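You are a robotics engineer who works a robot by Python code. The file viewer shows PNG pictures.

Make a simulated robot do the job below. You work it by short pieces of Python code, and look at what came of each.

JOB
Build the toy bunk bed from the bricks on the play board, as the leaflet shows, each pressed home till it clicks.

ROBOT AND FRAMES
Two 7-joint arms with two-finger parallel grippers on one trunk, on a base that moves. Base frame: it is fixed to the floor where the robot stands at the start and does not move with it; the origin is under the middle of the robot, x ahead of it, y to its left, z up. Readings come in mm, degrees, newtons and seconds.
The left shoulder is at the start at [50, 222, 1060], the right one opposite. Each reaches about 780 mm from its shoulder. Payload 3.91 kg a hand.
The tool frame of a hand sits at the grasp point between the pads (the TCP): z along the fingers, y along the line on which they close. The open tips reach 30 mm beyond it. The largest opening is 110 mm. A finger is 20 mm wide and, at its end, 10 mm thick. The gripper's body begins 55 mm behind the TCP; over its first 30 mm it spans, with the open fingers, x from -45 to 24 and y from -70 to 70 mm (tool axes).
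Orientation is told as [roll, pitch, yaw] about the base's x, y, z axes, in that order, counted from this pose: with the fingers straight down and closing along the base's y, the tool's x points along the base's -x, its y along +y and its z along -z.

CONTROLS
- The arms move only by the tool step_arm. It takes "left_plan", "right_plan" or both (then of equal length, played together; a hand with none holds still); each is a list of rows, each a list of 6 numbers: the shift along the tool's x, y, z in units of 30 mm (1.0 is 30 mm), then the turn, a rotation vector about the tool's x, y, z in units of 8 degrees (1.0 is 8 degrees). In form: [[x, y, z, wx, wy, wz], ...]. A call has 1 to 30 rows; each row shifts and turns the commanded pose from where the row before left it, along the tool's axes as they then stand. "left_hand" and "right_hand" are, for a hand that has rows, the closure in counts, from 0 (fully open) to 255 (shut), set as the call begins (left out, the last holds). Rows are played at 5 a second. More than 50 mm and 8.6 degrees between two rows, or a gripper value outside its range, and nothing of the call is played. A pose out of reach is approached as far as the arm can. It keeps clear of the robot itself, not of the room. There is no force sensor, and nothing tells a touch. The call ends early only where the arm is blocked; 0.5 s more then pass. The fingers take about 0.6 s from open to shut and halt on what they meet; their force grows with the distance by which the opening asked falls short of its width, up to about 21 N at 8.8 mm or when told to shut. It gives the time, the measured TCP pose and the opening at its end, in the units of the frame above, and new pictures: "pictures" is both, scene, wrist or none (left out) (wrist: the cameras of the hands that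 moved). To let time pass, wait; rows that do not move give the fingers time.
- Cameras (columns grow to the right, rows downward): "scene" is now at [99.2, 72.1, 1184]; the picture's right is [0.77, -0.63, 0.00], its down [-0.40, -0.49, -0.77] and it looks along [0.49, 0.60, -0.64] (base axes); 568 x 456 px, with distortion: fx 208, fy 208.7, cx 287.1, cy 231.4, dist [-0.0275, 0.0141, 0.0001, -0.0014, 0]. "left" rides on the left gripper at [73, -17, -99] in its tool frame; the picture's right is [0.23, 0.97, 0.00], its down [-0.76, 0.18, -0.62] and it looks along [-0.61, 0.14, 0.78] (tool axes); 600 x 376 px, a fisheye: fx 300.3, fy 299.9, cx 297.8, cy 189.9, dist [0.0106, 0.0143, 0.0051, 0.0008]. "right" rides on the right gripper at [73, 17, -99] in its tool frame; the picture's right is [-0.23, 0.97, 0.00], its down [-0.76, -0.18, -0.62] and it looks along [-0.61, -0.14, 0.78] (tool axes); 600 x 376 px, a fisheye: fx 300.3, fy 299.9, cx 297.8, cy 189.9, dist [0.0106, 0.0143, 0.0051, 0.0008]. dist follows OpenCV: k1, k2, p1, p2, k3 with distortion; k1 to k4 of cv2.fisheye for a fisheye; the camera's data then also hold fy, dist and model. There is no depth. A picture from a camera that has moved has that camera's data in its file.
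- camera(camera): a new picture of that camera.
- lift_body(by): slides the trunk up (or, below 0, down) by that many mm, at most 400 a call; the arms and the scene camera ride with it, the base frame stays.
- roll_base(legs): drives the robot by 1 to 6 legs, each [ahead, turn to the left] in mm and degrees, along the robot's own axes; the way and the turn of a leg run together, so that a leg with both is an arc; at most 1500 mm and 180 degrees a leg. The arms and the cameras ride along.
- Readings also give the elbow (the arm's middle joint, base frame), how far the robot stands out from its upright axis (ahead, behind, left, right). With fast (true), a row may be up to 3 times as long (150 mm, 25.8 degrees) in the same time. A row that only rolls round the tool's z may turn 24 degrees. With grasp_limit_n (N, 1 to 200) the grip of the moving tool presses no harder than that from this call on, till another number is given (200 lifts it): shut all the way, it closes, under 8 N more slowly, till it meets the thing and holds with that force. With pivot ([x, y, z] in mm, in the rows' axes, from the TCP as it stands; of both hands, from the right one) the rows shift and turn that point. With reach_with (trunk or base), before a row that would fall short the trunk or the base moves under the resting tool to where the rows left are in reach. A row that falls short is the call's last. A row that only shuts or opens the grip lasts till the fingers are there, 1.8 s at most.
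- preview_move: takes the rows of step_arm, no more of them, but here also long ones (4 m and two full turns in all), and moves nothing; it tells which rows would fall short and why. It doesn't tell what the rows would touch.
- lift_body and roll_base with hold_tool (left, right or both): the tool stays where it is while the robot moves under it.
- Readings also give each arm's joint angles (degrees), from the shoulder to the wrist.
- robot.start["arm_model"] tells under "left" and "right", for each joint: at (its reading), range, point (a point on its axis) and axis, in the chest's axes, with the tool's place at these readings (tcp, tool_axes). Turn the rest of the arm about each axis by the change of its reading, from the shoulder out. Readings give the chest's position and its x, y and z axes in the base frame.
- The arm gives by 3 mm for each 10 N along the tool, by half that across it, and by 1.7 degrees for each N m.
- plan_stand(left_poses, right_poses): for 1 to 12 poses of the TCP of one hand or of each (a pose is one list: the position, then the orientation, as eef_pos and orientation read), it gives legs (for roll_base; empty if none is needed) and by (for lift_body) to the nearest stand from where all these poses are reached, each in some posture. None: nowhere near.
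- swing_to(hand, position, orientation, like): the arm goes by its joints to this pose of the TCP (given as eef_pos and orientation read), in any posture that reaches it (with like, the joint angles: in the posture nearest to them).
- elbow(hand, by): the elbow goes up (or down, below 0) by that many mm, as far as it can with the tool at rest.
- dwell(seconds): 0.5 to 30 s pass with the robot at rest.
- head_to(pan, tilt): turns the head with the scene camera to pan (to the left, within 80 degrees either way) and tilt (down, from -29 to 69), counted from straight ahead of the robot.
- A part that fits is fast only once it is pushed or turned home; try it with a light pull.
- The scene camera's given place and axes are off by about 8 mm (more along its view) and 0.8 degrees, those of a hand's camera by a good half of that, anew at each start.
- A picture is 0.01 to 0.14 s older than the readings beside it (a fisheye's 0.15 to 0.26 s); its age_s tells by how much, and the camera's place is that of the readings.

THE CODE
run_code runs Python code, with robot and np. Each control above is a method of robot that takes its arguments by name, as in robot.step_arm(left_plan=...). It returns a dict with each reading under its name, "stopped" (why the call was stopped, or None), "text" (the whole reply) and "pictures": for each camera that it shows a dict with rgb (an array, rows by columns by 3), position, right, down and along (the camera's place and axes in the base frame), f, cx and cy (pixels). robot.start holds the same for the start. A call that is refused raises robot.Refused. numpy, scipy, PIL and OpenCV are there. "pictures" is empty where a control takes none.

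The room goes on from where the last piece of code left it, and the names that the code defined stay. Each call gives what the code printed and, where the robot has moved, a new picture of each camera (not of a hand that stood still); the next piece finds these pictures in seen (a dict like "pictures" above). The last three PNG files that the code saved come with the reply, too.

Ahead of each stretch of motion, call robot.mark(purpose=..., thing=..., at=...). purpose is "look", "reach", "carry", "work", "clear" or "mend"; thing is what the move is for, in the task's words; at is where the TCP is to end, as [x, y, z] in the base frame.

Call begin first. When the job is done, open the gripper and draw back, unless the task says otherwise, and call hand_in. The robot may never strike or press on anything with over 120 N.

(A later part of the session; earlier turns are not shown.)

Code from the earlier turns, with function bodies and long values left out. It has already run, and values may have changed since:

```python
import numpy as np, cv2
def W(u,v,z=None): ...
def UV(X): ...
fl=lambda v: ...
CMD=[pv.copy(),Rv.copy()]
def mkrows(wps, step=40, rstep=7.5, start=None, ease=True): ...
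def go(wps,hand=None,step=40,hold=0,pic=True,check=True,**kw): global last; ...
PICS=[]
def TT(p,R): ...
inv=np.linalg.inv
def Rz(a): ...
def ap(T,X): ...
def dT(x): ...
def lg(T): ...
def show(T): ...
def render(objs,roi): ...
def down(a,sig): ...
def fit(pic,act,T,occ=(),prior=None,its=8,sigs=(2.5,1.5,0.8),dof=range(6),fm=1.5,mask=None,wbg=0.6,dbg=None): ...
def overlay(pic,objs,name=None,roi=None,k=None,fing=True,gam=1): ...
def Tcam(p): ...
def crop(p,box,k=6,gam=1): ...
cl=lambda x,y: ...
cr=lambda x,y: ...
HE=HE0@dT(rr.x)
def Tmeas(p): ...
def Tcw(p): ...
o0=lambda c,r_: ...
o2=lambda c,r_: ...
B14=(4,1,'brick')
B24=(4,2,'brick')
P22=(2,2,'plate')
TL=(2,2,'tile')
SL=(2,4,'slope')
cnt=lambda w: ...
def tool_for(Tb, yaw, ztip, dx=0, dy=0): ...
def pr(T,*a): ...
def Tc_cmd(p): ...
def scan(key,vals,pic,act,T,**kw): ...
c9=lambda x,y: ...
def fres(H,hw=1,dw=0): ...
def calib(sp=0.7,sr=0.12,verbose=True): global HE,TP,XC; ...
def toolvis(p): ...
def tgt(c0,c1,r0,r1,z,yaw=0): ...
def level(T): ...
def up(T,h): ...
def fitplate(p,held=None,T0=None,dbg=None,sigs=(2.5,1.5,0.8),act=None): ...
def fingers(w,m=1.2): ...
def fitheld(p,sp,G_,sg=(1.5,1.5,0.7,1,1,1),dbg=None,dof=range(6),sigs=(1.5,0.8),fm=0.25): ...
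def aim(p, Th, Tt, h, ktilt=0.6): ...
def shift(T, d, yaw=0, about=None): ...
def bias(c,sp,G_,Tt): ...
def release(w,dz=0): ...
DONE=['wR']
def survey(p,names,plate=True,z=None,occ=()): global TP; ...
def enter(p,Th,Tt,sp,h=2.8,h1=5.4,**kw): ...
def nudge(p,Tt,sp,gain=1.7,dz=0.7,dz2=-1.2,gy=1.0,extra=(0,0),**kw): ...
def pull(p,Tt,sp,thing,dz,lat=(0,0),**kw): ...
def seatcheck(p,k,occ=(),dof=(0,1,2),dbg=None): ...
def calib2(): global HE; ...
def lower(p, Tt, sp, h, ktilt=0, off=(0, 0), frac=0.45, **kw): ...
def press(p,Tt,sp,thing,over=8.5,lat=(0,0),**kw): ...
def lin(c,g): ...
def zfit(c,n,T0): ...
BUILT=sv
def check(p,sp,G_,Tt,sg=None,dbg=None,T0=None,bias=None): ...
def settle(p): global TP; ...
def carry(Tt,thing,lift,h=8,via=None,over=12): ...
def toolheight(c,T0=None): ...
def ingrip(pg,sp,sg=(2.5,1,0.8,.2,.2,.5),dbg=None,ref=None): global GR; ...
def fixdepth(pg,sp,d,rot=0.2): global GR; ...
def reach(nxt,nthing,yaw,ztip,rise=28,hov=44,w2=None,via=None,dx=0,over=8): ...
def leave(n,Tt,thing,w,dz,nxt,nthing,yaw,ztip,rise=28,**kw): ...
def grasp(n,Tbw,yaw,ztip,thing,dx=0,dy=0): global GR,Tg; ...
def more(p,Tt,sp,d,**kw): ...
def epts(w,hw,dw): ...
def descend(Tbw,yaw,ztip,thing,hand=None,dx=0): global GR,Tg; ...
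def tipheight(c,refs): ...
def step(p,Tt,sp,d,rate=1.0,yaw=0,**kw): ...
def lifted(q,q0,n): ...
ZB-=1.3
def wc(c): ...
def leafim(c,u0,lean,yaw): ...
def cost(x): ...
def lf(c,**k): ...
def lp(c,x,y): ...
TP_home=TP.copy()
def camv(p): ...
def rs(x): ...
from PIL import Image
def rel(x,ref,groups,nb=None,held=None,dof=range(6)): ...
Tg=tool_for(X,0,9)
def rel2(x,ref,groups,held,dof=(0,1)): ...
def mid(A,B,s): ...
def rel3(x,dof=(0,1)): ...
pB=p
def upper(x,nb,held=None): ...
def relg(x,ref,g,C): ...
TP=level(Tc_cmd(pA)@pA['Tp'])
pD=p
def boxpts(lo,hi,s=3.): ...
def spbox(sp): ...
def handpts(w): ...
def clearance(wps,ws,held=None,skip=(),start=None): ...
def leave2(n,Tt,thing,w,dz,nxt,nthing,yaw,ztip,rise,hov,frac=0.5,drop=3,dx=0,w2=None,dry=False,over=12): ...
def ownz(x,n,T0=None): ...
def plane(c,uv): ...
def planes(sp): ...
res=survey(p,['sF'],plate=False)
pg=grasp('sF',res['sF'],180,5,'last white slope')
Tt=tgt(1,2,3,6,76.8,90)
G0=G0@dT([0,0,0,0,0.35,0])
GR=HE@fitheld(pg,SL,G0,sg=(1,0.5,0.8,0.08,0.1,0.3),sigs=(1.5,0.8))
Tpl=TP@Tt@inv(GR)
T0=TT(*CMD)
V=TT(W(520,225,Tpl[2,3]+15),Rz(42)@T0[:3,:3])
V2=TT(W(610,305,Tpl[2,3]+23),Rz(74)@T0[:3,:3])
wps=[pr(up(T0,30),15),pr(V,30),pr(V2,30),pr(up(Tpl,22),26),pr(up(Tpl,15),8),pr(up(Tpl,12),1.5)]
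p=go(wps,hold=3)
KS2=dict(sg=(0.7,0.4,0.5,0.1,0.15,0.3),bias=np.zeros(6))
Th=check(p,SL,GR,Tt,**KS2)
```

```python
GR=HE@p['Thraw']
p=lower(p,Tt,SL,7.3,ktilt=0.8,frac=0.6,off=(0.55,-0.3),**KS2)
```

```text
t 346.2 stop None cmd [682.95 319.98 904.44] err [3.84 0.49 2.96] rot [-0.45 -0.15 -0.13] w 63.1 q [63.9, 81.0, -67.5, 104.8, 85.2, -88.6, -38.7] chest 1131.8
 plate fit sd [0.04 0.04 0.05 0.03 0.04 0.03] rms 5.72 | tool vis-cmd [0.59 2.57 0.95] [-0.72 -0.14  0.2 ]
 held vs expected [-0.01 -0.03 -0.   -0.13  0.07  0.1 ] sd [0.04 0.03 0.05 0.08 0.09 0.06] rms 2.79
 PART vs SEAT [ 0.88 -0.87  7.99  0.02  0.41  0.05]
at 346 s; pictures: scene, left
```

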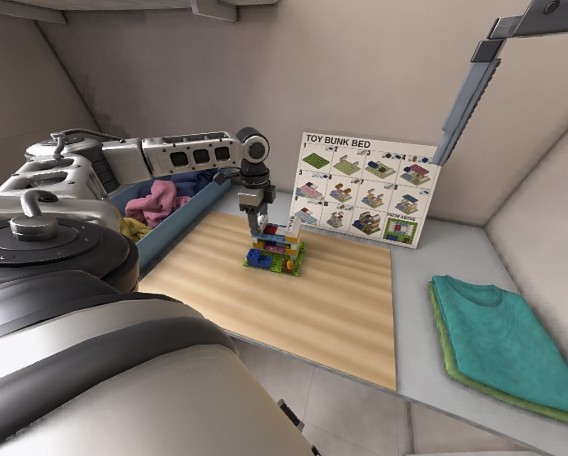

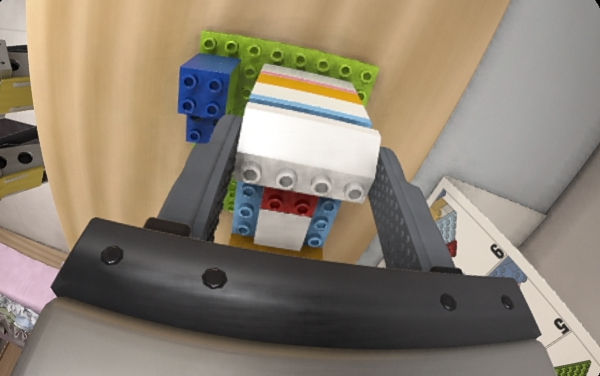

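```python
p=lower(p,Tt,SL,3.0,frac=0.55,off=(0.1,-0.45),**KS2)
```

```text
t 347.7 stop None cmd [682.57 319.21 899.44] err [2.35 0.39 2.36] rot [-0.35 -0.15  0.01] w 63.1 q [63.3, 80.9, -67.8, 104.9, 84.9, -87.7, -38.4] chest 1131.8
 plate fit sd [0.04 0.03 0.05 0.02 0.04 0.03] rms 5.51 | tool vis-cmd [0.29 2.31 0.76] [-0.92 -0.32  0.25]
 held vs expected [ 0.01 -0.    0.02 -0.12  0.04  0.11] sd [0.04 0.03 0.06 0.08 0.1  0.06] rms 2.83
 PART vs SEAT [-0.21 -0.21  2.83 -0.13  0.59  0.07]
at 348 s; pictures: scene, left
```

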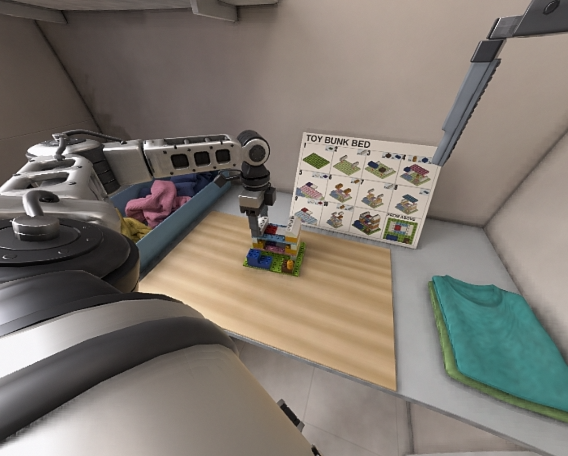

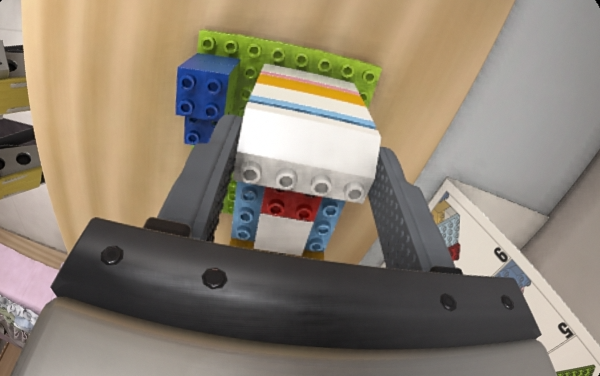

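```python
p=press(p,Tt,SL,'last white slope',10.3,**KS2);pp=p
Image.fromarray(p['rgb'][40:220,210:410]).resize((1100,990),Image.BICUBIC).save('b.png')
```

```text
t 349.4 stop None cmd [682.57 319.21 886.31] err [ 3.07 -0.41 11.99] rot [-0.53 -0.46  0.11] w 63.1 q [62.6, 80.9, -67.9, 104.7, 84.5, -86.6, -38.5] chest 1131.6
 plate fit sd [0.04 0.03 0.06 0.03 0.04 0.03] rms 5.51 | tool vis-cmd [0.3  1.86 9.9 ] [-0.81 -0.57  0.61]
 held vs expected [ 0.09 -0.02  0.1  -0.13 -0.05  0.1 ] sd [0.04 0.03 0.06 0.08 0.1  0.06] rms 2.66
 PART vs SEAT [-0.53 -0.37 -1.08 -0.39  0.4   0.42]
 force about 30 N
at 349 s; pictures: scene, left, b.png
```

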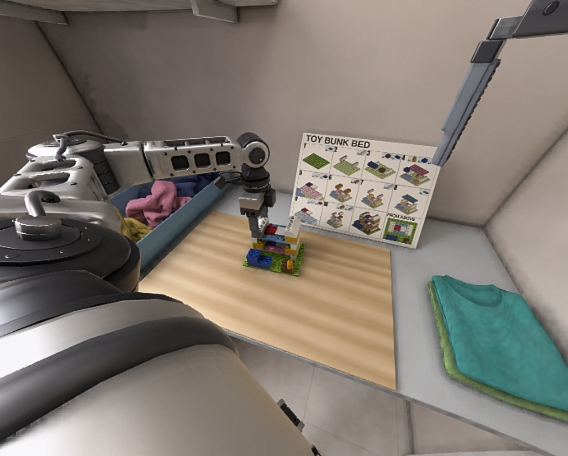

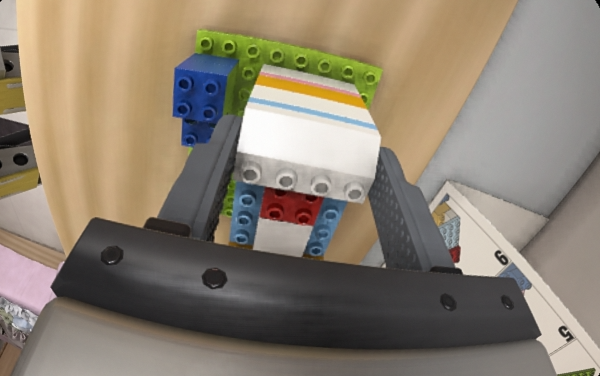

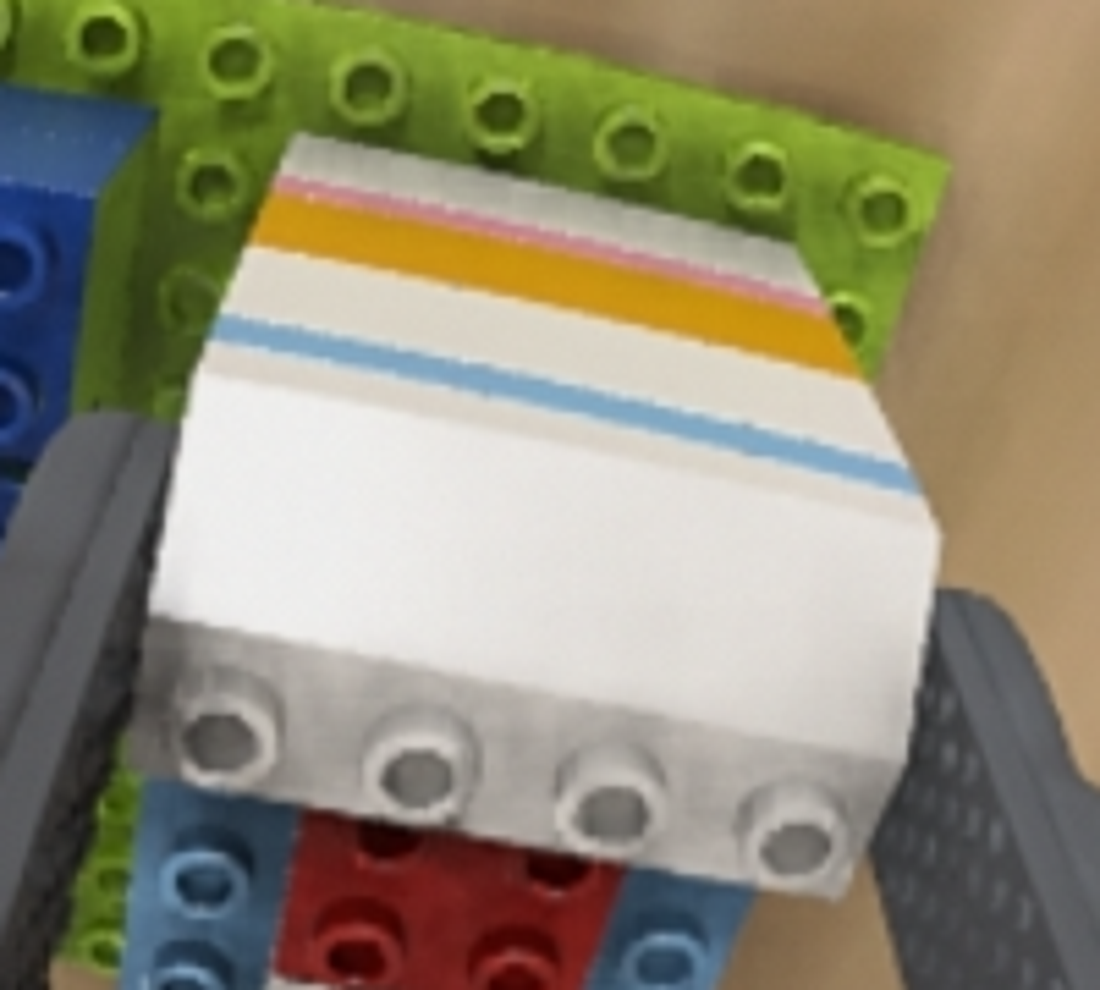

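```python
p=more(p,Tt,SL,1.1,**KS2);pp=p
p,Th=pull(p,Tt,SL,'last white slope',p['defl']+2.2,**KS2)
```

```text
t 350.3 stop None cmd [682.57 319.21 885.21] err [ 2.94 -0.46 12.99] rot [-0.53 -0.66  0.01] w 63.1 q [62.5, 81.0, -67.9, 104.9, 84.3, -86.4, -38.3] chest 1131.6
 plate fit sd [0.04 0.03 0.05 0.03 0.04 0.03] rms 4.7 | tool vis-cmd [ 0.22  1.85 10.84] [-0.81 -0.74  0.57]
 held vs expected [ 0.05 -0.05  0.06 -0.12 -0.    0.11] sd [0.04 0.03 0.06 0.08 0.1  0.06] rms 2.44
 PART vs SEAT [-0.57 -0.42 -1.28 -0.55  0.46  0.38]
 force 34 tool went down 0.16
t 351.8 stop None cmd [682.57 319.21 897.48] err [2.66 0.34 2.82] rot [ 0.04 -0.03  0.01] w 63.1 q [62.9, 80.6, -67.6, 104.8, 84.4, -87.8, -38.3] chest 1129.5
 plate fit sd [0.04 0.03 0.06 0.03 0.04 0.03] rms 5.66 | tool vis-cmd [ 0.23  1.84 -1.42] [-0.81 -0.72  0.58]
 held vs expected [ 0.07 -0.01  0.11 -0.14  0.04  0.12] sd [0.04 0.03 0.06 0.08 0.1  0.06] rms 2.79
 PART vs SEAT [-0.56 -0.37 -1.22 -0.55  0.5   0.4 ]
 plate lifted [-2.11 -0.01  0.93  0.85  0.67 -0.58]
at 352 s; pictures: scene
```

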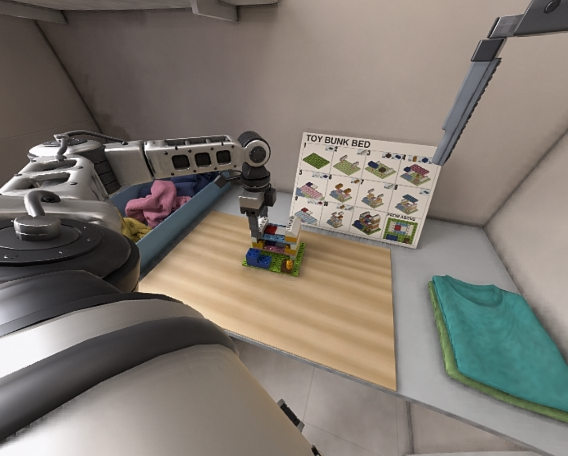

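```python
settle(p)
T0=up(TT(*CMD),-1.3);T1=up(T0,42)
Te=TT(W(545,290,T1[2,3]+20),T0[:3,:3])
wps=[pr(T1,14),pr(mid(T1,Te,0.85),30),pr(Te,10)]
BUILT.append((SL,Tt));DONE.append('sF')
clearance(wps,[76],start=(T0[:3,3],T0[:3,:3]))
robot.mark(purpose='clear',thing='last white slope',at=fl(Te[:3,3]))
release(76,-1.3)
p=go(wps,hold=3)
fitplate(p)
overlay(p,[(sp,p['Tp']@L_) for sp,L_ in BUILT],'a.png',(300,20,600,280),4)
```

```text
leg to [683. 319. 938.] clear (np.float64(4.8), 'built19', np.float64(0.0))
  leg to [566. 294. 955.] clear (np.float64(22.6), 'built19', np.float64(0.03))
  leg to [545. 290. 958.] clear (np.float64(53.0), 'built19', np.float64(0.0))
t 352.3 stop None cmd [682.57 319.21 896.18] err [2.84 0.03 2.22] rot [-0.25 -0.24 -0.09] w 63.1 q [62.7, 80.8, -67.7, 104.8, 84.5, -87.2, -38.5] chest 1129.6
t 352.9 stop None cmd [682.57 319.21 896.18] err [3.59 0.89 2.32] rot [ 0.05 -0.13 -0.09] w 75.9 q [62.7, 80.7, -67.7, 104.8, 84.3, -87.7, -38.4] chest 1129.6
t 355.8 stop None cmd [545.   290.   958.18] err [2.14 1.   3.52] rot [ 0.05 -0.13 -0.09] w 75.9 q [65.6, 93.4, -61.3, 137.9, 94.1, -93.0, -16.8] chest 1129.5
 plate fit sd [0.06 0.05 0.08 0.04 0.04 0.03] rms 5.79 | tool vis-cmd [-2.39  0.82  0.27] [ 0.11 -0.18  0.06]
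at 356 s; pictures: scene, left, a.png
```

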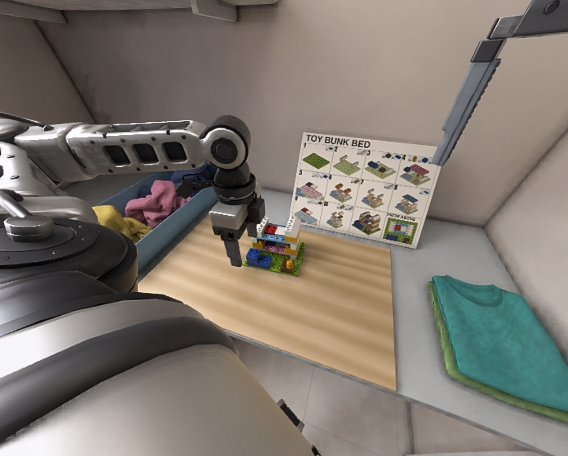

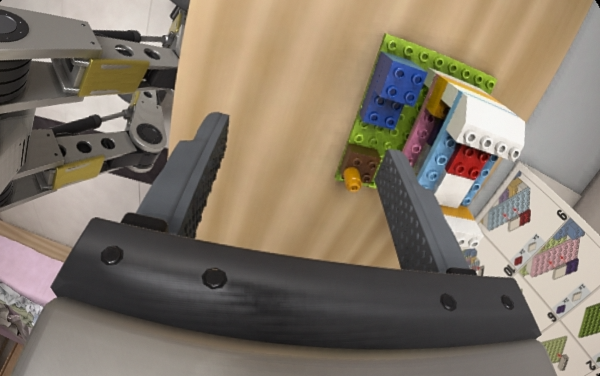

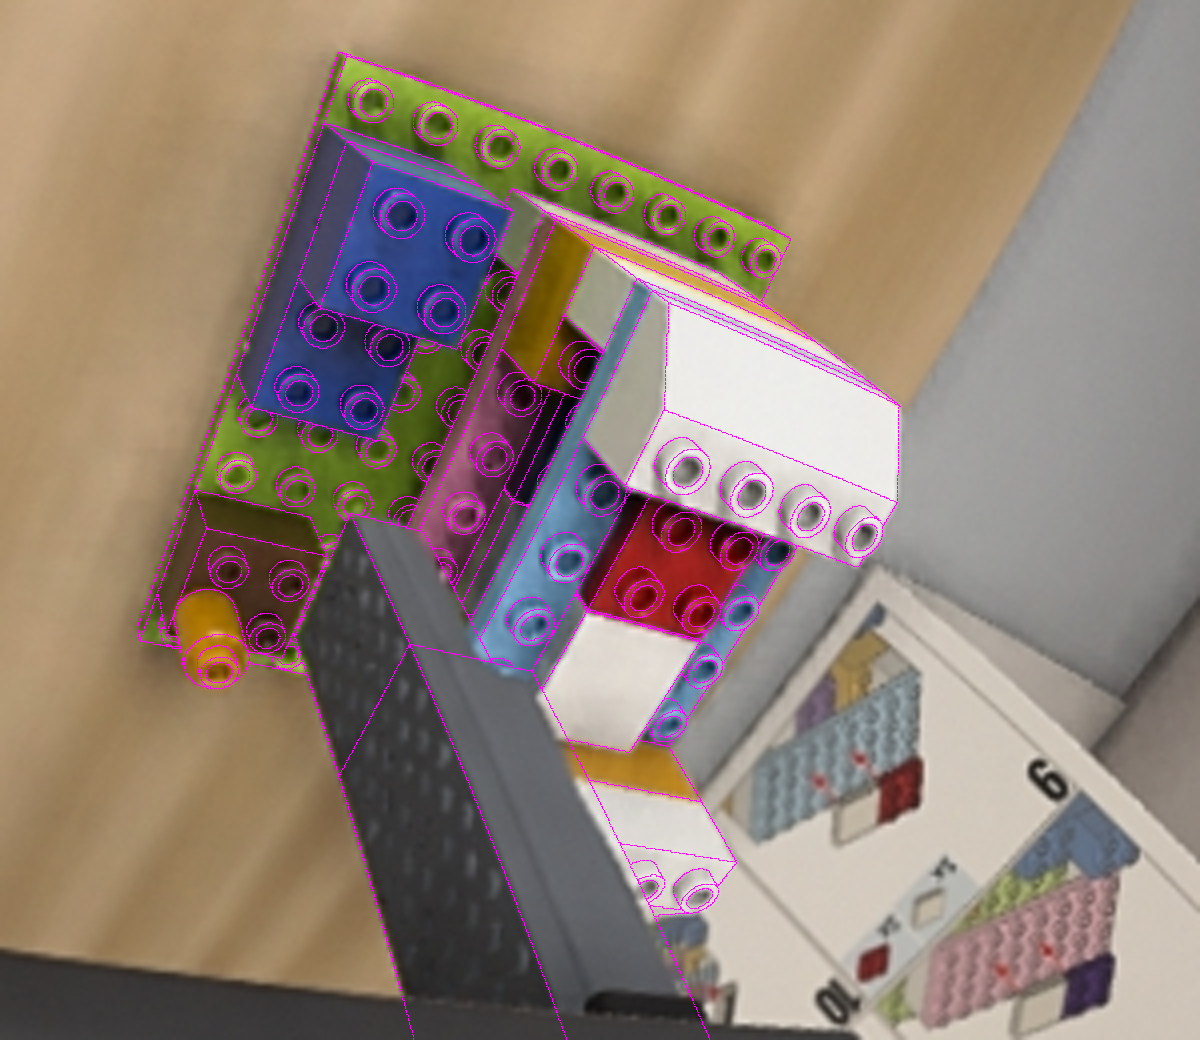

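```python
for k in range(1,len(BUILT)):
    try: seatcheck(p,k,dof=(2,))
    except Exception as e: print(' built',k,'hidden')
sc=robot.camera(camera='scene')['pictures']['scene']
a=Image.fromarray(sc['rgb'][205:285,235:320]).resize((850,800),Image.BICUBIC)
b=Image.fromarray(sc['rgb'][175:255,340:425]).resize((850,800),Image.BICUBIC)
Image.fromarray(np.hstack([np.array(a),np.array(b)])).save('a.png')
c1=np.rot90(PICS[105]['rgb'][165:290,0:125],2)
Image.fromarray(np.hstack([np.array(Image.fromarray(c1).resize((800,800),Image.BICUBIC)),np.array(Image.fromarray(np.rot90(p['rgb'][20:270,320:570],1)).resize((800,800),Image.BICUBIC))])).save('b.png')
print(show(Tc_cmd(p)@p['Tp']),show(TP_home))
```

```text
built 1 hidden
 built 2 (4, 1, 'brick') [ 0.   -0.    5.26 -0.    0.    0.  ] [0. 0. 1. 0. 0. 0.] 5.37
 built 3 (2, 2, 'brick') [ 0.   -0.   -4.05 -0.    0.    0.  ] [0.   0.   0.24 0.   0.   0.  ] 2.67
 built 4 (4, 2, 'brick') [ 0.    0.   -1.33 -0.    0.    0.  ] [0.  0.  0.2 0.  0.  0. ] 5.5
 built 5 (1, 1, 'round') [-0.   -0.    0.39 -0.    0.    0.  ] [0.   0.   0.27 0.   0.   0.  ] 5.17
 built 6 (2, 2, 'brick') [-0.    0.   -0.48 -0.    0.    0.  ] [0.   0.   0.13 0.   0.   0.  ] 4.71
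 built 7 (8, 4, 'plate') [ 0.    0.    0.36 -0.    0.    0.  ] [0.   0.   0.33 0.   0.   0.  ] 6.67
 built 8 hidden
 built 9 (2, 2, 'plate') [ 0.   -0.   -0.43 -0.    0.    0.  ] [0.   0.   0.58 0.   0.   0.  ] 1.28
 built 10 (4, 2, 'brick') [-0.   -0.   -6.52 -0.    0.    0.  ] [0.   0.   0.41 0.   0.   0.  ] 7.03
 built 11 hidden
 built 12 (4, 1, 'brick') [ 0.    0.    0.37 -0.    0.    0.  ] [0.   0.   0.41 0.   0.   0.  ] 7.22
 built 13 hidden
 built 14 (8, 4, 'plate') [ 0.   -0.    0.05 -0.    0.    0.  ] [0.   0.   0.12 0.   0.   0.  ] 8.74
 built 15 (2, 2, 'tile') [-0.    0.    0.23 -0.    0.    0.  ] [0.   0.   0.08 0.   0.   0.  ] 3.07
 built 16 (2, 2, 'plate') [ 0.   -0.    0.64 -0.    0.    0.  ] [0.   0.   0.11 0.   0.   0.  ] 7.72
 built 17 (4, 2, 'brick') [-0.    0.   -0.06 -0.    0.    0.  ] [0.  0.  0.8 0.  0.  0. ] 4.8
 built 18 (2, 4, 'slope') [-0.    0.    0.46 -0.    0.    0.  ] [0.   0.   0.13 0.   0.   0.  ] 4.08
 built 19 (2, 4, 'slope') [ 0.    0.   -0.15 -0.   -0.    0.  ] [0.   0.   0.04 0.   0.   0.  ] 3.42
[669.39 271.1  784.93  -0.1    0.19   2.73] [667.82 272.65 785.56   0.     0.     2.97]
at 356 s; pictures: a.png, b.png
```

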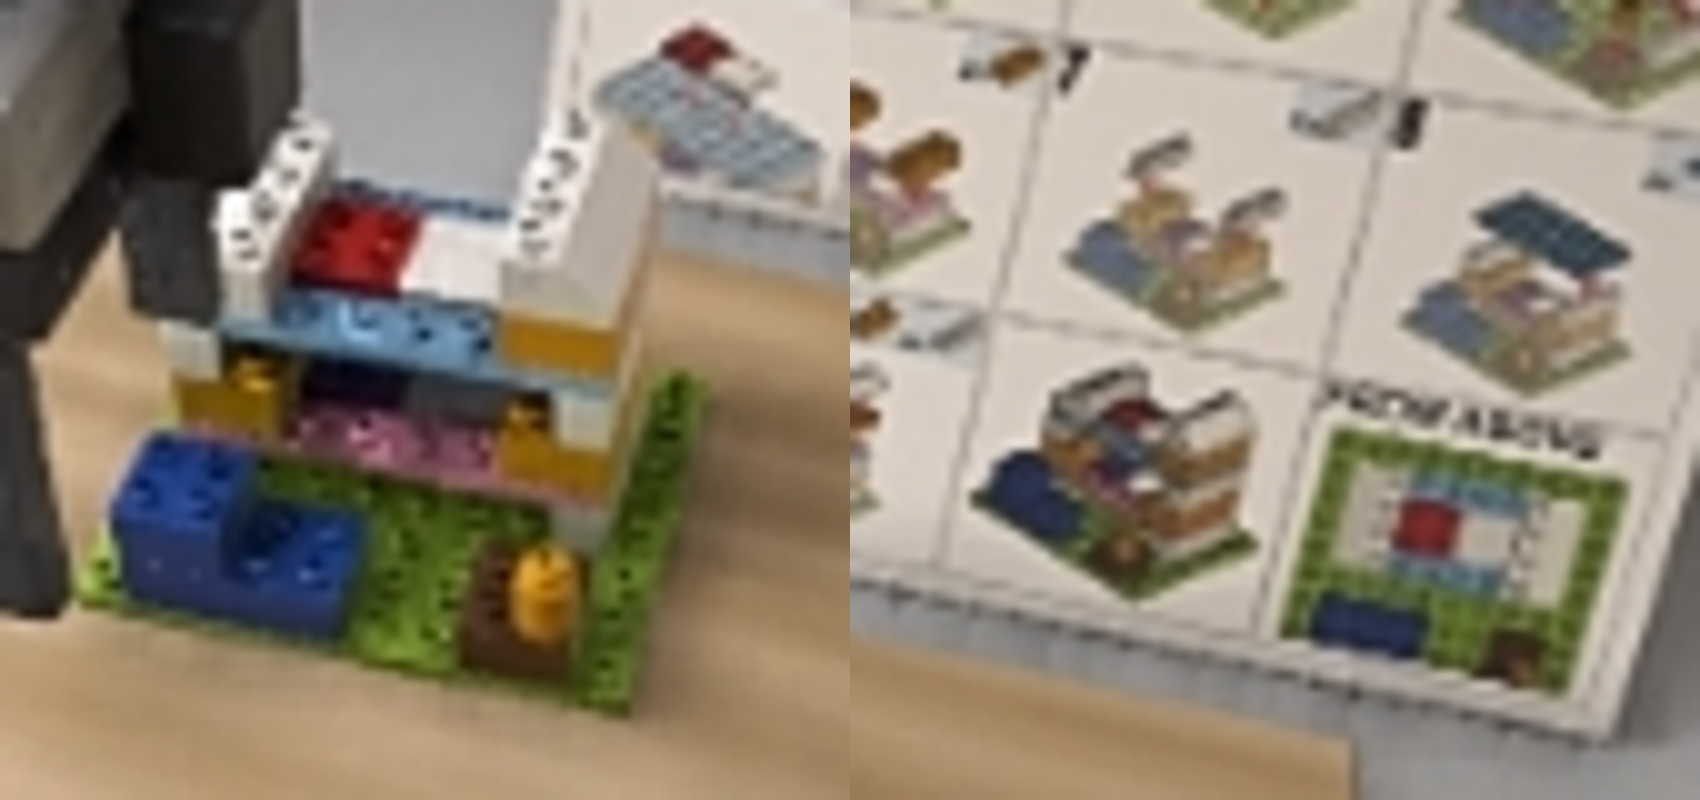

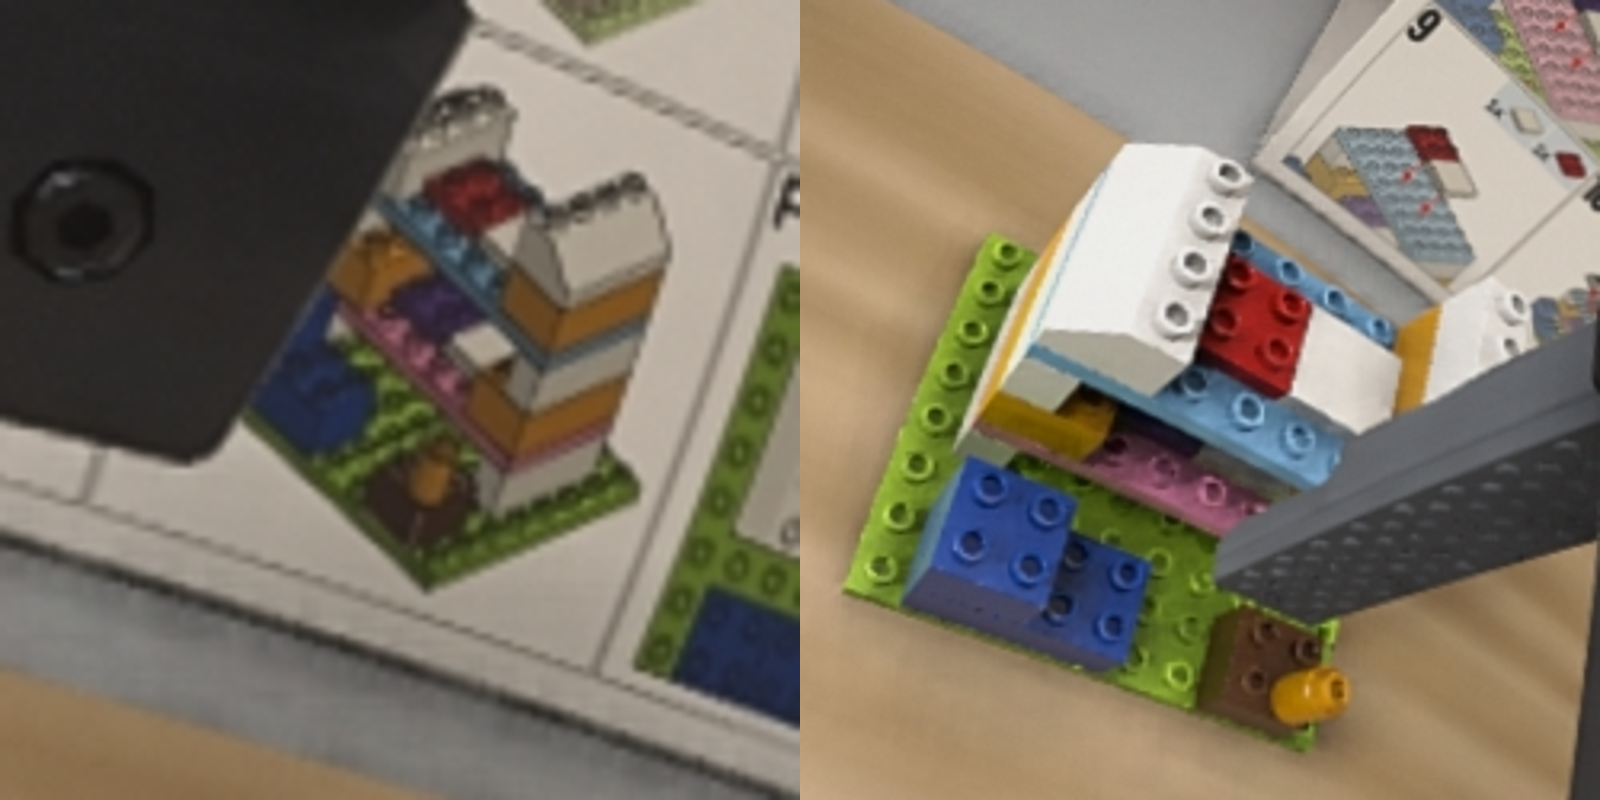

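```python
def multi(k,ref,views):
    A=[];b=[]
    for x,nb,held in views:
        B=BUILT[:nb];allocc=[(sp,x['Tp']@L_) for sp,L_ in B];ex=[held] if held else []
        try:
            Tr,i=fit(x,[B[j] for j in ref],x['Tp'],occ=[allocc[j] for j in range(nb) if j not in ref]+ex,sigs=(1.5,0.8),prior=(x['Tp'],[1,1,1,.3,.3,.3]))
            C=B[k][1].copy();C[:3,:3]=np.eye(3)
            T,i=fit(x,[(B[k][0],inv(C)@B[k][1])],Tr@C,occ=[allocc[j] for j in range(nb) if j!=k]+ex,sigs=(1.5,0.8),dof=(0,1))
        except Exception as e: continue
        d=lg(inv(Tr@C)@T)[:2];cam=inv(Tr)[:3,3];r=C[:3,3]+[0,0,8]-cam;s=r[:2]/-r[2]
        print('   d',d.round(2),'slope',s.round(2),i['sd'][:2].round(2))
        A+=[[1,0,s[0]],[0,1,s[1]]];b+=list(d)
    A+=[[.7,0,0],[0,.7,0]];b+=[0,0]
    print(' part',k,BUILT[k][0],'x,y,z',np.linalg.lstsq(np.array(A),np.array(b),rcond=None)[0].round(2))
V=[]
for k,x in enumerate(PICS):
    if k<135 or 'Tp' not in x: continue
    u=UV(x['cmd'][0]);w=x['w']
    if abs(w-30.5)<.2 and 'Thraw' in x: V.append((x,17,(B24,x['Thraw'])))
    elif abs(w-62.8)<.1 and 'Thraw' in x: V.append((x,18,(SL,x['Thraw'])))
    elif abs(w-63.1)<.1 and 'Thraw' in x: V.append((x,19,(SL,x['Thraw'])))
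V=[V[0],V[2],V[4],V[7],V[-6],V[-1]]+[(p,20,None)]
print([v[1] for v in V])
for k in (15,16): multi(k,[14],V)
V2=[(PICS[104],13,(B14,PICS[104]['Thraw'])),(PICS[99],13,(B14,PICS[99]['Thraw'])),(PICS[93],12,(B14,PICS[93]['Thraw'])),(PICS[96],12,(B14,PICS[96]['Thraw'])),(pD,14,None),(PICS[119-2],14,None)]
for k in (8,9): multi(k,[7],[v for v in V2 if 'Tp' in v[0]])
```

```text
[17, 17, 18, 18, 19, 19, 20]
   d [0.27 0.06] slope [0.51 0.38] [0.04 0.03]
   d [ 0.3  -0.01] slope [0.56 0.41] [0.03 0.03]
   d [ 0.   -0.14] slope [ 0.12 -0.26] [0.02 0.05]
   d [-0.05 -0.17] slope [ 0.14 -0.27] [0.02 0.04]
   d [ 0.05 -0.62] slope [ 0.16 -1.01] [0.04 0.12]
   d [ 0.08 -0.81] slope [ 0.17 -1.11] [0.03 0.44]
   d [ 0.22 -0.54] slope [ 0.88 -0.6 ] [0.07 0.31]
 part 15 (2, 2, 'tile') x,y,z [-0.06 -0.13  0.51]
   d [0.25 0.22] slope [0.51 0.61] [0.04 0.04]
   d [0.3  0.23] slope [0.56 0.66] [0.04 0.04]
   d [ 0.29 -0.48] slope [ 0.12 -0.05] [0.04 0.04]
   d [ 0.33 -0.41] slope [ 0.14 -0.04] [0.04 0.04]
   d [ 0.11 -0.66] slope [ 0.16 -0.78] [0.07 0.07]
   d [ 0.15 -0.59] slope [ 0.17 -0.84] [0.04 0.06]
   d [ 0.42 -0.1 ] slope [ 0.88 -0.43] [0.13 0.13]
 part 16 (2, 2, 'plate') x,y,z [ 0.08 -0.18  0.48]
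   d [ 0.16 -0.06] slope [0.48 0.42] [0.03 0.03]
   d [ 0.17 -0.1 ] slope [0.44 0.39] [0.03 0.03]
   d [ 0.17 -0.03] slope [ 0.46 -0.34] [0.03 0.05]
   d [ 0.17 -0.62] slope [ 0.48 -0.35] [0.03 0.11]
   d [ 0.21 -0.13] slope [0.49 0.04] [0.03 0.02]
   d [ 0.21 -0.2 ] slope [0.4  0.03] [0.04 0.02]
 part 8 (2, 2, 'tile') x,y,z [ 0.03 -0.19  0.33]
   d [0.24 0.13] slope [0.48 0.64] [0.05 0.05]
   d [0.33 0.17] slope [0.44 0.6 ] [0.05 0.05]
   d [ 0.41 -0.23] slope [ 0.46 -0.13] [0.05 0.04]
   d [ 0.47 -0.25] slope [ 0.48 -0.13] [0.04 0.03]
   d [0.4  0.23] slope [0.49 0.27] [0.03 0.03]
   d [0.5  0.15] slope [0.4  0.22] [0.05 0.04]
 part 9 (2, 2, 'plate') x,y,z [ 0.14 -0.09  0.53]
at 356 s; pictures: none, as the robot has not moved
```

```python
def seq(ks,ref,nb,sp,zseat):
    z0=None
    for k in ks:
        x=PICS[k];B=BUILT[:nb];allocc=[(s_,x['Tp']@L_) for s_,L_ in B]
        Tr,i=fit(x,[B[j] for j in ref],x['Tp'],occ=[allocc[j] for j in range(nb) if j not in ref]+([(sp,x['Thraw'])] if sp else []),sigs=(1.5,0.8),prior=(x['Tp'],[1,1,1,.1,.1,.3]))
        h=(inv(Tr)@inv(HE))[2,3]-30-zseat;hw=(inv(x['Tp'])@inv(HE))[2,3]-30-zseat
        z0=z0 if z0 is not None else hw-x['cmd'][0][2]
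        print('  ',k,'tips',round(h,2),'whole',round(hw,2),'defl',round(hw-x['cmd'][0][2]-z0,2),np.round(x['e'][:3],2) if 'e' in x else '')
idx=lambda f:[k for k,x in enumerate(PICS) if 'Tp' in x and f(k,x)]
print('tA');seq(range(64,70),[7],8,TL,32)
print('purple');seq(range(73,78),[7],9,P22,32)
kT=idx(lambda k,x:k>125 and abs(x['w']-31)<.05 and 'e' in x and UV(x['cmd'][0])[1]<270);kR=idx(lambda k,x:k>125 and abs(x['w']-31)<.05 and 'e' in x and UV(x['cmd'][0])[1]>270)
print('tB');seq(kT,[14],15,TL,76.8)
print('red');seq(kR,[14],16,P22,76.8)
kk=[k for k,x in enumerate(PICS) if x is pD][0];print('on orange studs');seq([kk],[10,11],14,None,51.2);seq([kk],[7],14,None,51.2)
kk=[k for k,x in enumerate(PICS) if x is pB][0];print('on white studs');seq([kk],[12,13],14,None,70.4)
print('bias check: bricks known to be home')
multi(10,[7],[v for v in V2 if 'Tp' in v[0]])
multi(6,[0],[v for v in V2 if 'Tp' in v[0]]+V)
multi(4,[0],[v for v in V2 if 'Tp' in v[0]]+V)
```

```text
tA
   64 tips 13.49 whole 13.44 defl 0.0 [-0.76 -1.15  8.13]
   65 tips 9.96 whole 9.92 defl 1.71 [ 0.08 -0.15  4.61]
   66 tips 9.13 whole 9.11 defl 2.69 [0.95 0.15 3.8 ]
   67 tips 8.41 whole 8.4 defl 1.48 [ 0.04 -0.47  3.09]
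   68 tips 4.99 whole 4.96 defl 9.44 [ 0.18 -0.22 -0.35]
   69 tips 5.01 whole 4.99 defl -0.19 [ 0.2  -0.21 -0.32]
purple
   73 tips 16.2 whole 16.21 defl 0.0 [-1.26  0.36 10.65]
   74 tips 9.35 whole 9.23 defl 1.26 [0.24 0.36 3.66]
   75 tips 8.76 whole 8.66 defl 1.19 [ 0.09 -0.08  3.09]
   76 tips 5.18 whole 5.11 defl 9.04 [ 0.27 -0.27 -0.45]
   77 tips 5.32 whole 5.24 defl -0.37 [ 0.31 -0.24 -0.31]
tB
   129 tips 12.86 whole 12.73 defl 0.0 [0.39 0.99 7.52]
   130 tips 8.89 whole 8.78 defl 0.77 [-0.65  0.03  3.57]
   131 tips 9.03 whole 8.91 defl 0.89 [-0.61 -0.07  3.7 ]
   132 tips 9.03 whole 8.91 defl 0.89 [0.46 0.22 3.7 ]
   133 tips 7.96 whole 7.84 defl 1.03 [ 0.23 -0.3   2.63]
   134 tips 4.98 whole 4.85 defl 9.27 [ 0.15 -0.27 -0.36]
   135 tips 4.99 whole 4.85 defl -0.67 [ 0.13 -0.26 -0.35]
red
   140 tips 16.41 whole 16.25 defl 0.0 [-0.96  0.58 10.83]
   141 tips 8.48 whole 8.26 defl 0.14 [ 0.2  -0.29  2.84]
   142 tips 5.07 whole 4.84 defl 8.16 [ 0.21 -0.27 -0.57]
   143 tips 5.1 whole 4.88 defl -1.53 [ 0.24 -0.28 -0.54]
on orange studs
   116 tips 4.81 whole 4.89 defl 0.0 
   116 tips 5.69 whole 4.89 defl 0.0 
on white studs
   114 tips 4.34 whole 4.6 defl 0.0 
bias check: bricks known to be home
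   d [0.25 0.17] slope [0.48 0.86] [0.04 0.06]
   d [0.36 0.38] slope [0.44 0.81] [0.05 0.07]
   d [0.38 0.2 ] slope [0.46 0.08] [0.06 0.04]
   d [0.27 0.11] slope [0.48 0.09] [0.05 0.03]
   d [0.49 0.55] slope [0.49 0.49] [0.05 0.05]
   d [0.49 0.21] slope [0.4 0.4] [0.06 0.06]
 part 10 (4, 2, 'brick') x,y,z [0.22 0.13 0.29]
   d [0.1  0.83] slope [0.04 0.82] [0.04 0.04]
   d [-0.03  0.98] slope [0.03 0.77] [0.04 0.04]
   d [0.19 0.26] slope [0.05 0.07] [0.03 0.03]
   d [0.21 0.28] slope [0.05 0.08] [0.03 0.03]
   d [0.23 0.29] slope [0.05 0.48] [0.03 0.04]
   d [0.14 0.25] slope [0.03 0.38] [0.04 0.05]
   d [0.01 0.97] slope [0.03 0.61] [0.05 0.06]
   d [0.02 1.04] slope [0.04 0.66] [0.04 0.05]
   d [0.07 0.14] slope [-0.23 -0.4 ] [0.04 0.05]
   d [-0.06  0.19] slope [-0.25 -0.41] [0.03 0.04]
   d [-0.09 -0.26] slope [ 0.41 -0.19] [0.06 0.06]
 part 6 (2, 2, 'brick') x,y,z [0.05 0.26 0.68]
   d [0.01 0.4 ] slope [0.04 0.63] [0.04 0.06]
   d [-0.09  0.43] slope [0.03 0.6 ] [0.04 0.07]
   d [ 0.19 -0.03] slope [ 0.05 -0.03] [0.06 0.07]
   d [ 0.16 -0.04] slope [ 0.04 -0.03] [0.06 0.06]
   d [ 0.14 -0.02] slope [0.04 0.32] [0.03 0.04]
   d [0.18 0.11] slope [0.03 0.27] [0.05 0.06]
   d [-0.05  0.38] slope [0.03 0.48] [0.05 0.07]
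   d [-0.06  0.37] slope [0.03 0.51] [0.05 0.07]
   d [0.07 0.21] slope [-0.2   0.04] [0.12 0.09]
   d [-0.01  0.09] slope [-0.21  0.05] [0.17 0.11]
   d [-0.13 -0.16] slope [-0.21 -0.44] [0.08 0.19]
   d [-0.25 -0.54] slope [-0.23 -0.45] [0.07 0.22]
   d [-1.01  0.06] slope [ 0.38 -0.24] [0.08 0.13]
 part 4 (4, 2, 'brick') x,y,z [-0.06  0.04  0.38]
at 356 s; pictures: none, as the robot has not moved
```

```python
TP=level(Tc_cmd(p)@p['Tp']);TP[2,3]=ZB
TP=TP@TT([-1.0,0.5,0],np.eye(3))
Tq=tool_for(TP@TT([16,-16,83.2],np.eye(3)),-90,0)
wps=[pr(up(Tq,50),30),pr(up(Tq,42),8)]
clearance(wps,[76,6]);clearance([pr(up(Tq,5))],[6],start=pr(up(Tq,42)))
robot.mark(purpose='work',thing='press white tile fully home',at=fl(Tq[:3,3]))
p=go(wps+[pr(up(Tq,12),15),pr(up(Tq,6),3)],hand=cnt(6),hold=3)
fitplate(p);pE=p
print('tip',ap(inv(p['Tp'])@inv(HE),np.array([[0,0,30.]])).round(2))
multi(15,[14],[(p,20,None)]);multi(16,[14],[(p,20,None)])
overlay(p,[(sp,p['Tp']@L_) for sp,L_ in BUILT],'a.png',(180,0,440,250),4)
```

```text
leg to [685. 256. 949.] clear (np.float64(14.9), 'built18', np.float64(1.0))
  leg to [685. 256. 941.] clear (np.float64(8.2), 'built18', np.float64(1.0))
  leg to [685. 256. 904.] clear (np.float64(5.0), 'built15', np.float64(1.0))
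t 358.5 stop None cmd [685.11 256.33 904.76] err [ 3.52 -0.29  4.04] rot [ 0.01 -0.2  -0.03] w 6.9 q [66.4, 71.5, -68.4, 105.0, 82.5, -90.8, -29.8] chest 1134.1
 plate fit sd [0.03 0.04 0.04 0.03 0.02 0.02] rms 6.64 | tool vis-cmd [-1.15 -0.82  1.12] [-0.21 -0.2   0.  ]
tip [[ 14.91 -16.88  90.32]]
   d [-0.01 -1.97] slope [ 0.16 -0.54] [0.06 0.19]
 part 15 (2, 2, 'tile') x,y,z [-0.38 -0.11  3.32]
   d [ 0.06 -0.38] slope [ 0.16 -0.3 ] [0.03 0.03]
 part 16 (2, 2, 'plate') x,y,z [-0.07 -0.04  1.07]
at 359 s; pictures: scene, left, a.png
```

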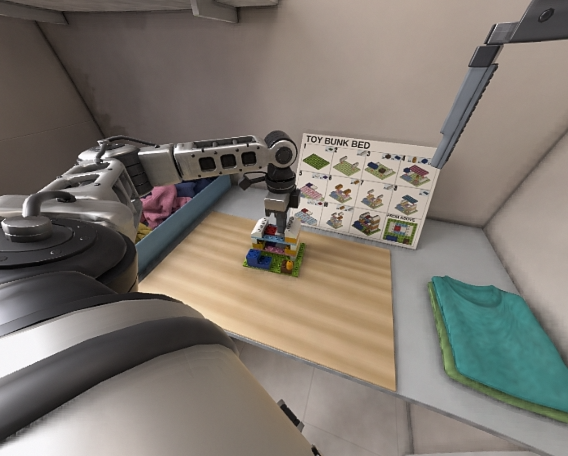

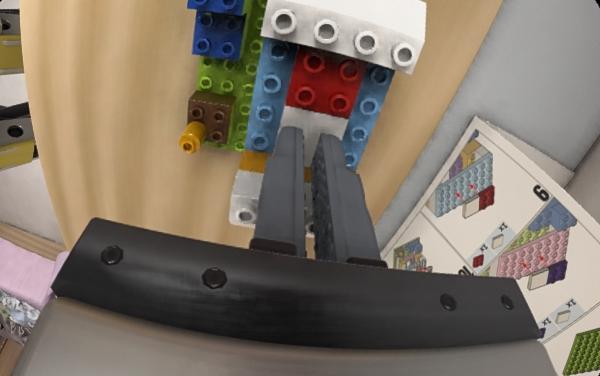

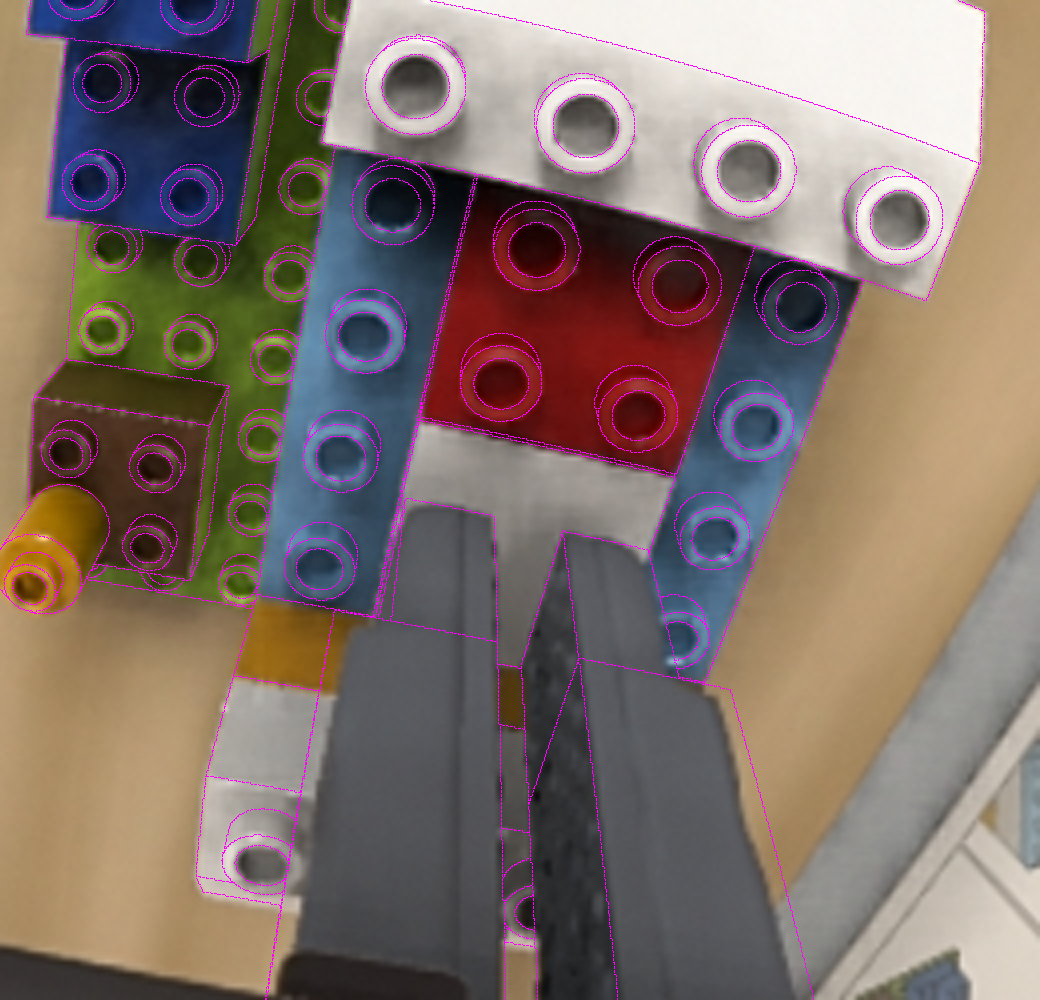

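```python
def tipz(x,T0):
    fitplate(x,T0=T0);t=ap(inv(x['Tp'])@inv(HE),np.array([[0,0,30.]]))[0];print('tip',t.round(2));return t
T0=shift(TT(*CMD),[1.0,0.8,0])
p1=go([pr(up(T0,-5.5),2.8),pr(up(T0,-7.1-1.2),1.4)],hold=3);tipz(p1,pE['Tp']@TT([0,0,7],np.eye(3)))
p2=go([pr(up(T0,-7.1-12),2.8)],hold=3);tipz(p2,p1['Tp'])
ims=[np.array(Image.fromarray(x['rgb'][60:180,250:390]).resize((840,720),Image.BICUBIC)) for x in (p1,p2)]
Image.fromarray(np.hstack(ims)).save('b.png')
```

```text
t 360.2 stop None cmd [686.07 257.18 896.46] err [ 2.07 -1.01  5.94] rot [-0.19 -0.21 -0.13] w 7.2 q [65.6, 71.4, -68.7, 104.4, 82.1, -89.8, -30.3] chest 1134.1
 plate fit sd [0.02 0.04 0.03 0.02 0.02 0.02] rms 5.67 | tool vis-cmd [-1.32 -0.52  3.29] [-0.21 -0.16 -0.02]
tip [ 15.74 -15.77  84.19]
t 361.7 stop None cmd [686.07 257.18 885.66] err [ 2.95  0.12 15.04] rot [-0.27 -0.71 -0.13] w 7.2 q [65.2, 71.5, -68.6, 104.5, 81.8, -89.2, -30.3] chest 1134.3
 plate fit sd [0.02 0.04 0.03 0.02 0.02 0.02] rms 6.42 | tool vis-cmd [-1.57 -0.45 13.45] [-0.38 -0.67 -0.03]
tip [ 15.75 -15.79  83.56]
at 362 s; pictures: scene, left, b.png
```

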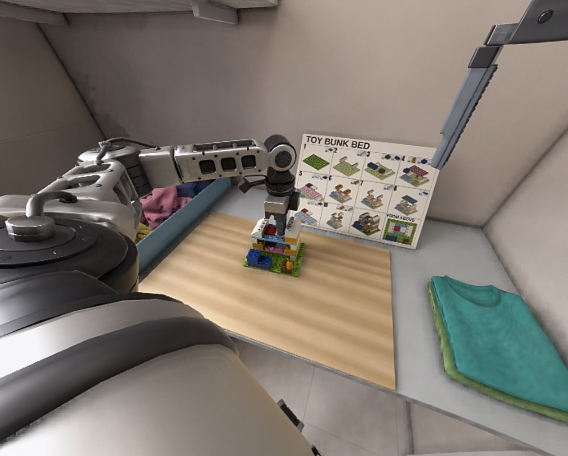

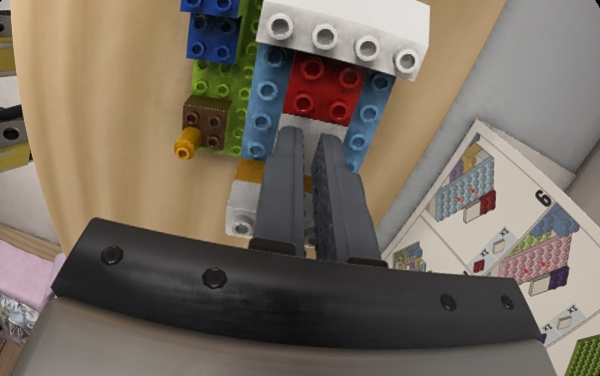

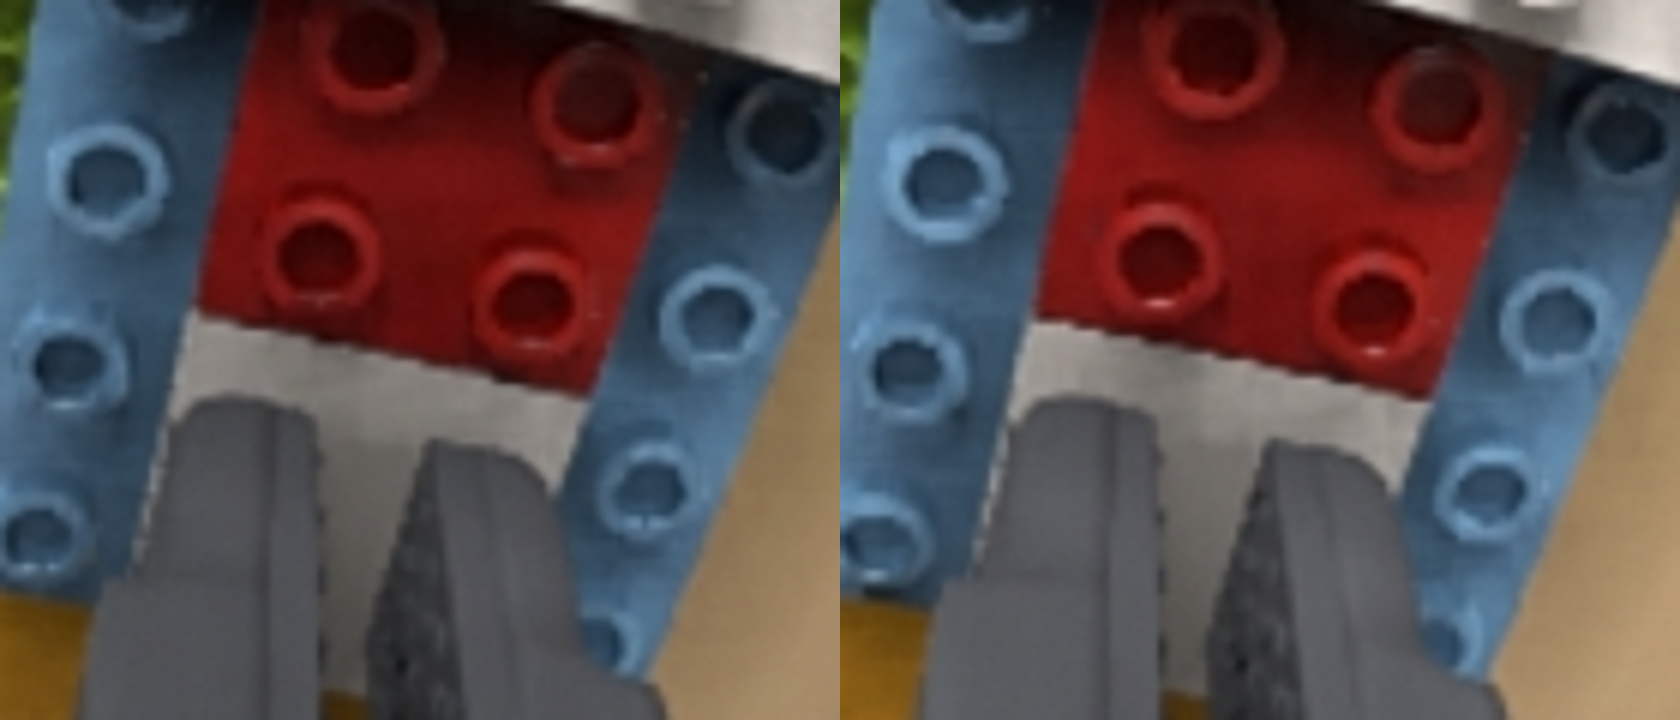

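```python
p3=go([pr(up(T0,-7.1-1.7),3.5)],hold=3);tipz(p3,p2['Tp'])
for x in (p1,p2,p3):
    allocc=[(s_,x['Tp']@L_) for s_,L_ in BUILT]
    Tr,i=fit(x,[BUILT[14],BUILT[19]],x['Tp'],occ=[allocc[j] for j in range(20) if j not in (14,19)],sigs=(1.5,0.8),prior=(x['Tp'],[1,1,1,.1,.1,.3]))
    print('tip over top deck',ap(inv(Tr)@inv(HE),np.array([[0,0,30.]]))[0].round(2),'deck vs whole',lg(inv(x['Tp'])@Tr))
```

```text
t 363.0 stop None cmd [686.07 257.18 895.96] err [3.49 0.08 4.94] rot [-0.09 -0.2  -0.23] w 7.1 q [65.4, 71.4, -68.5, 104.3, 82.0, -89.8, -30.4] chest 1133.7
 plate fit sd [0.02 0.04 0.03 0.02 0.02 0.02] rms 5.77 | tool vis-cmd [-1.29 -0.53  3.37] [-0.22 -0.17 -0.04]
tip [ 15.77 -15.79  83.77]
tip over top deck [ 15.72 -15.8   84.53] deck vs whole [ 0.12  0.3  -0.3   0.18 -0.07 -0.01]
tip over top deck [ 15.74 -15.81  83.83] deck vs whole [ 0.11  0.23 -0.25  0.14 -0.06 -0.02]
tip over top deck [ 15.74 -15.81  84.12] deck vs whole [ 0.12  0.28 -0.31  0.17 -0.06 -0.02]
at 363 s; pictures: scene
```

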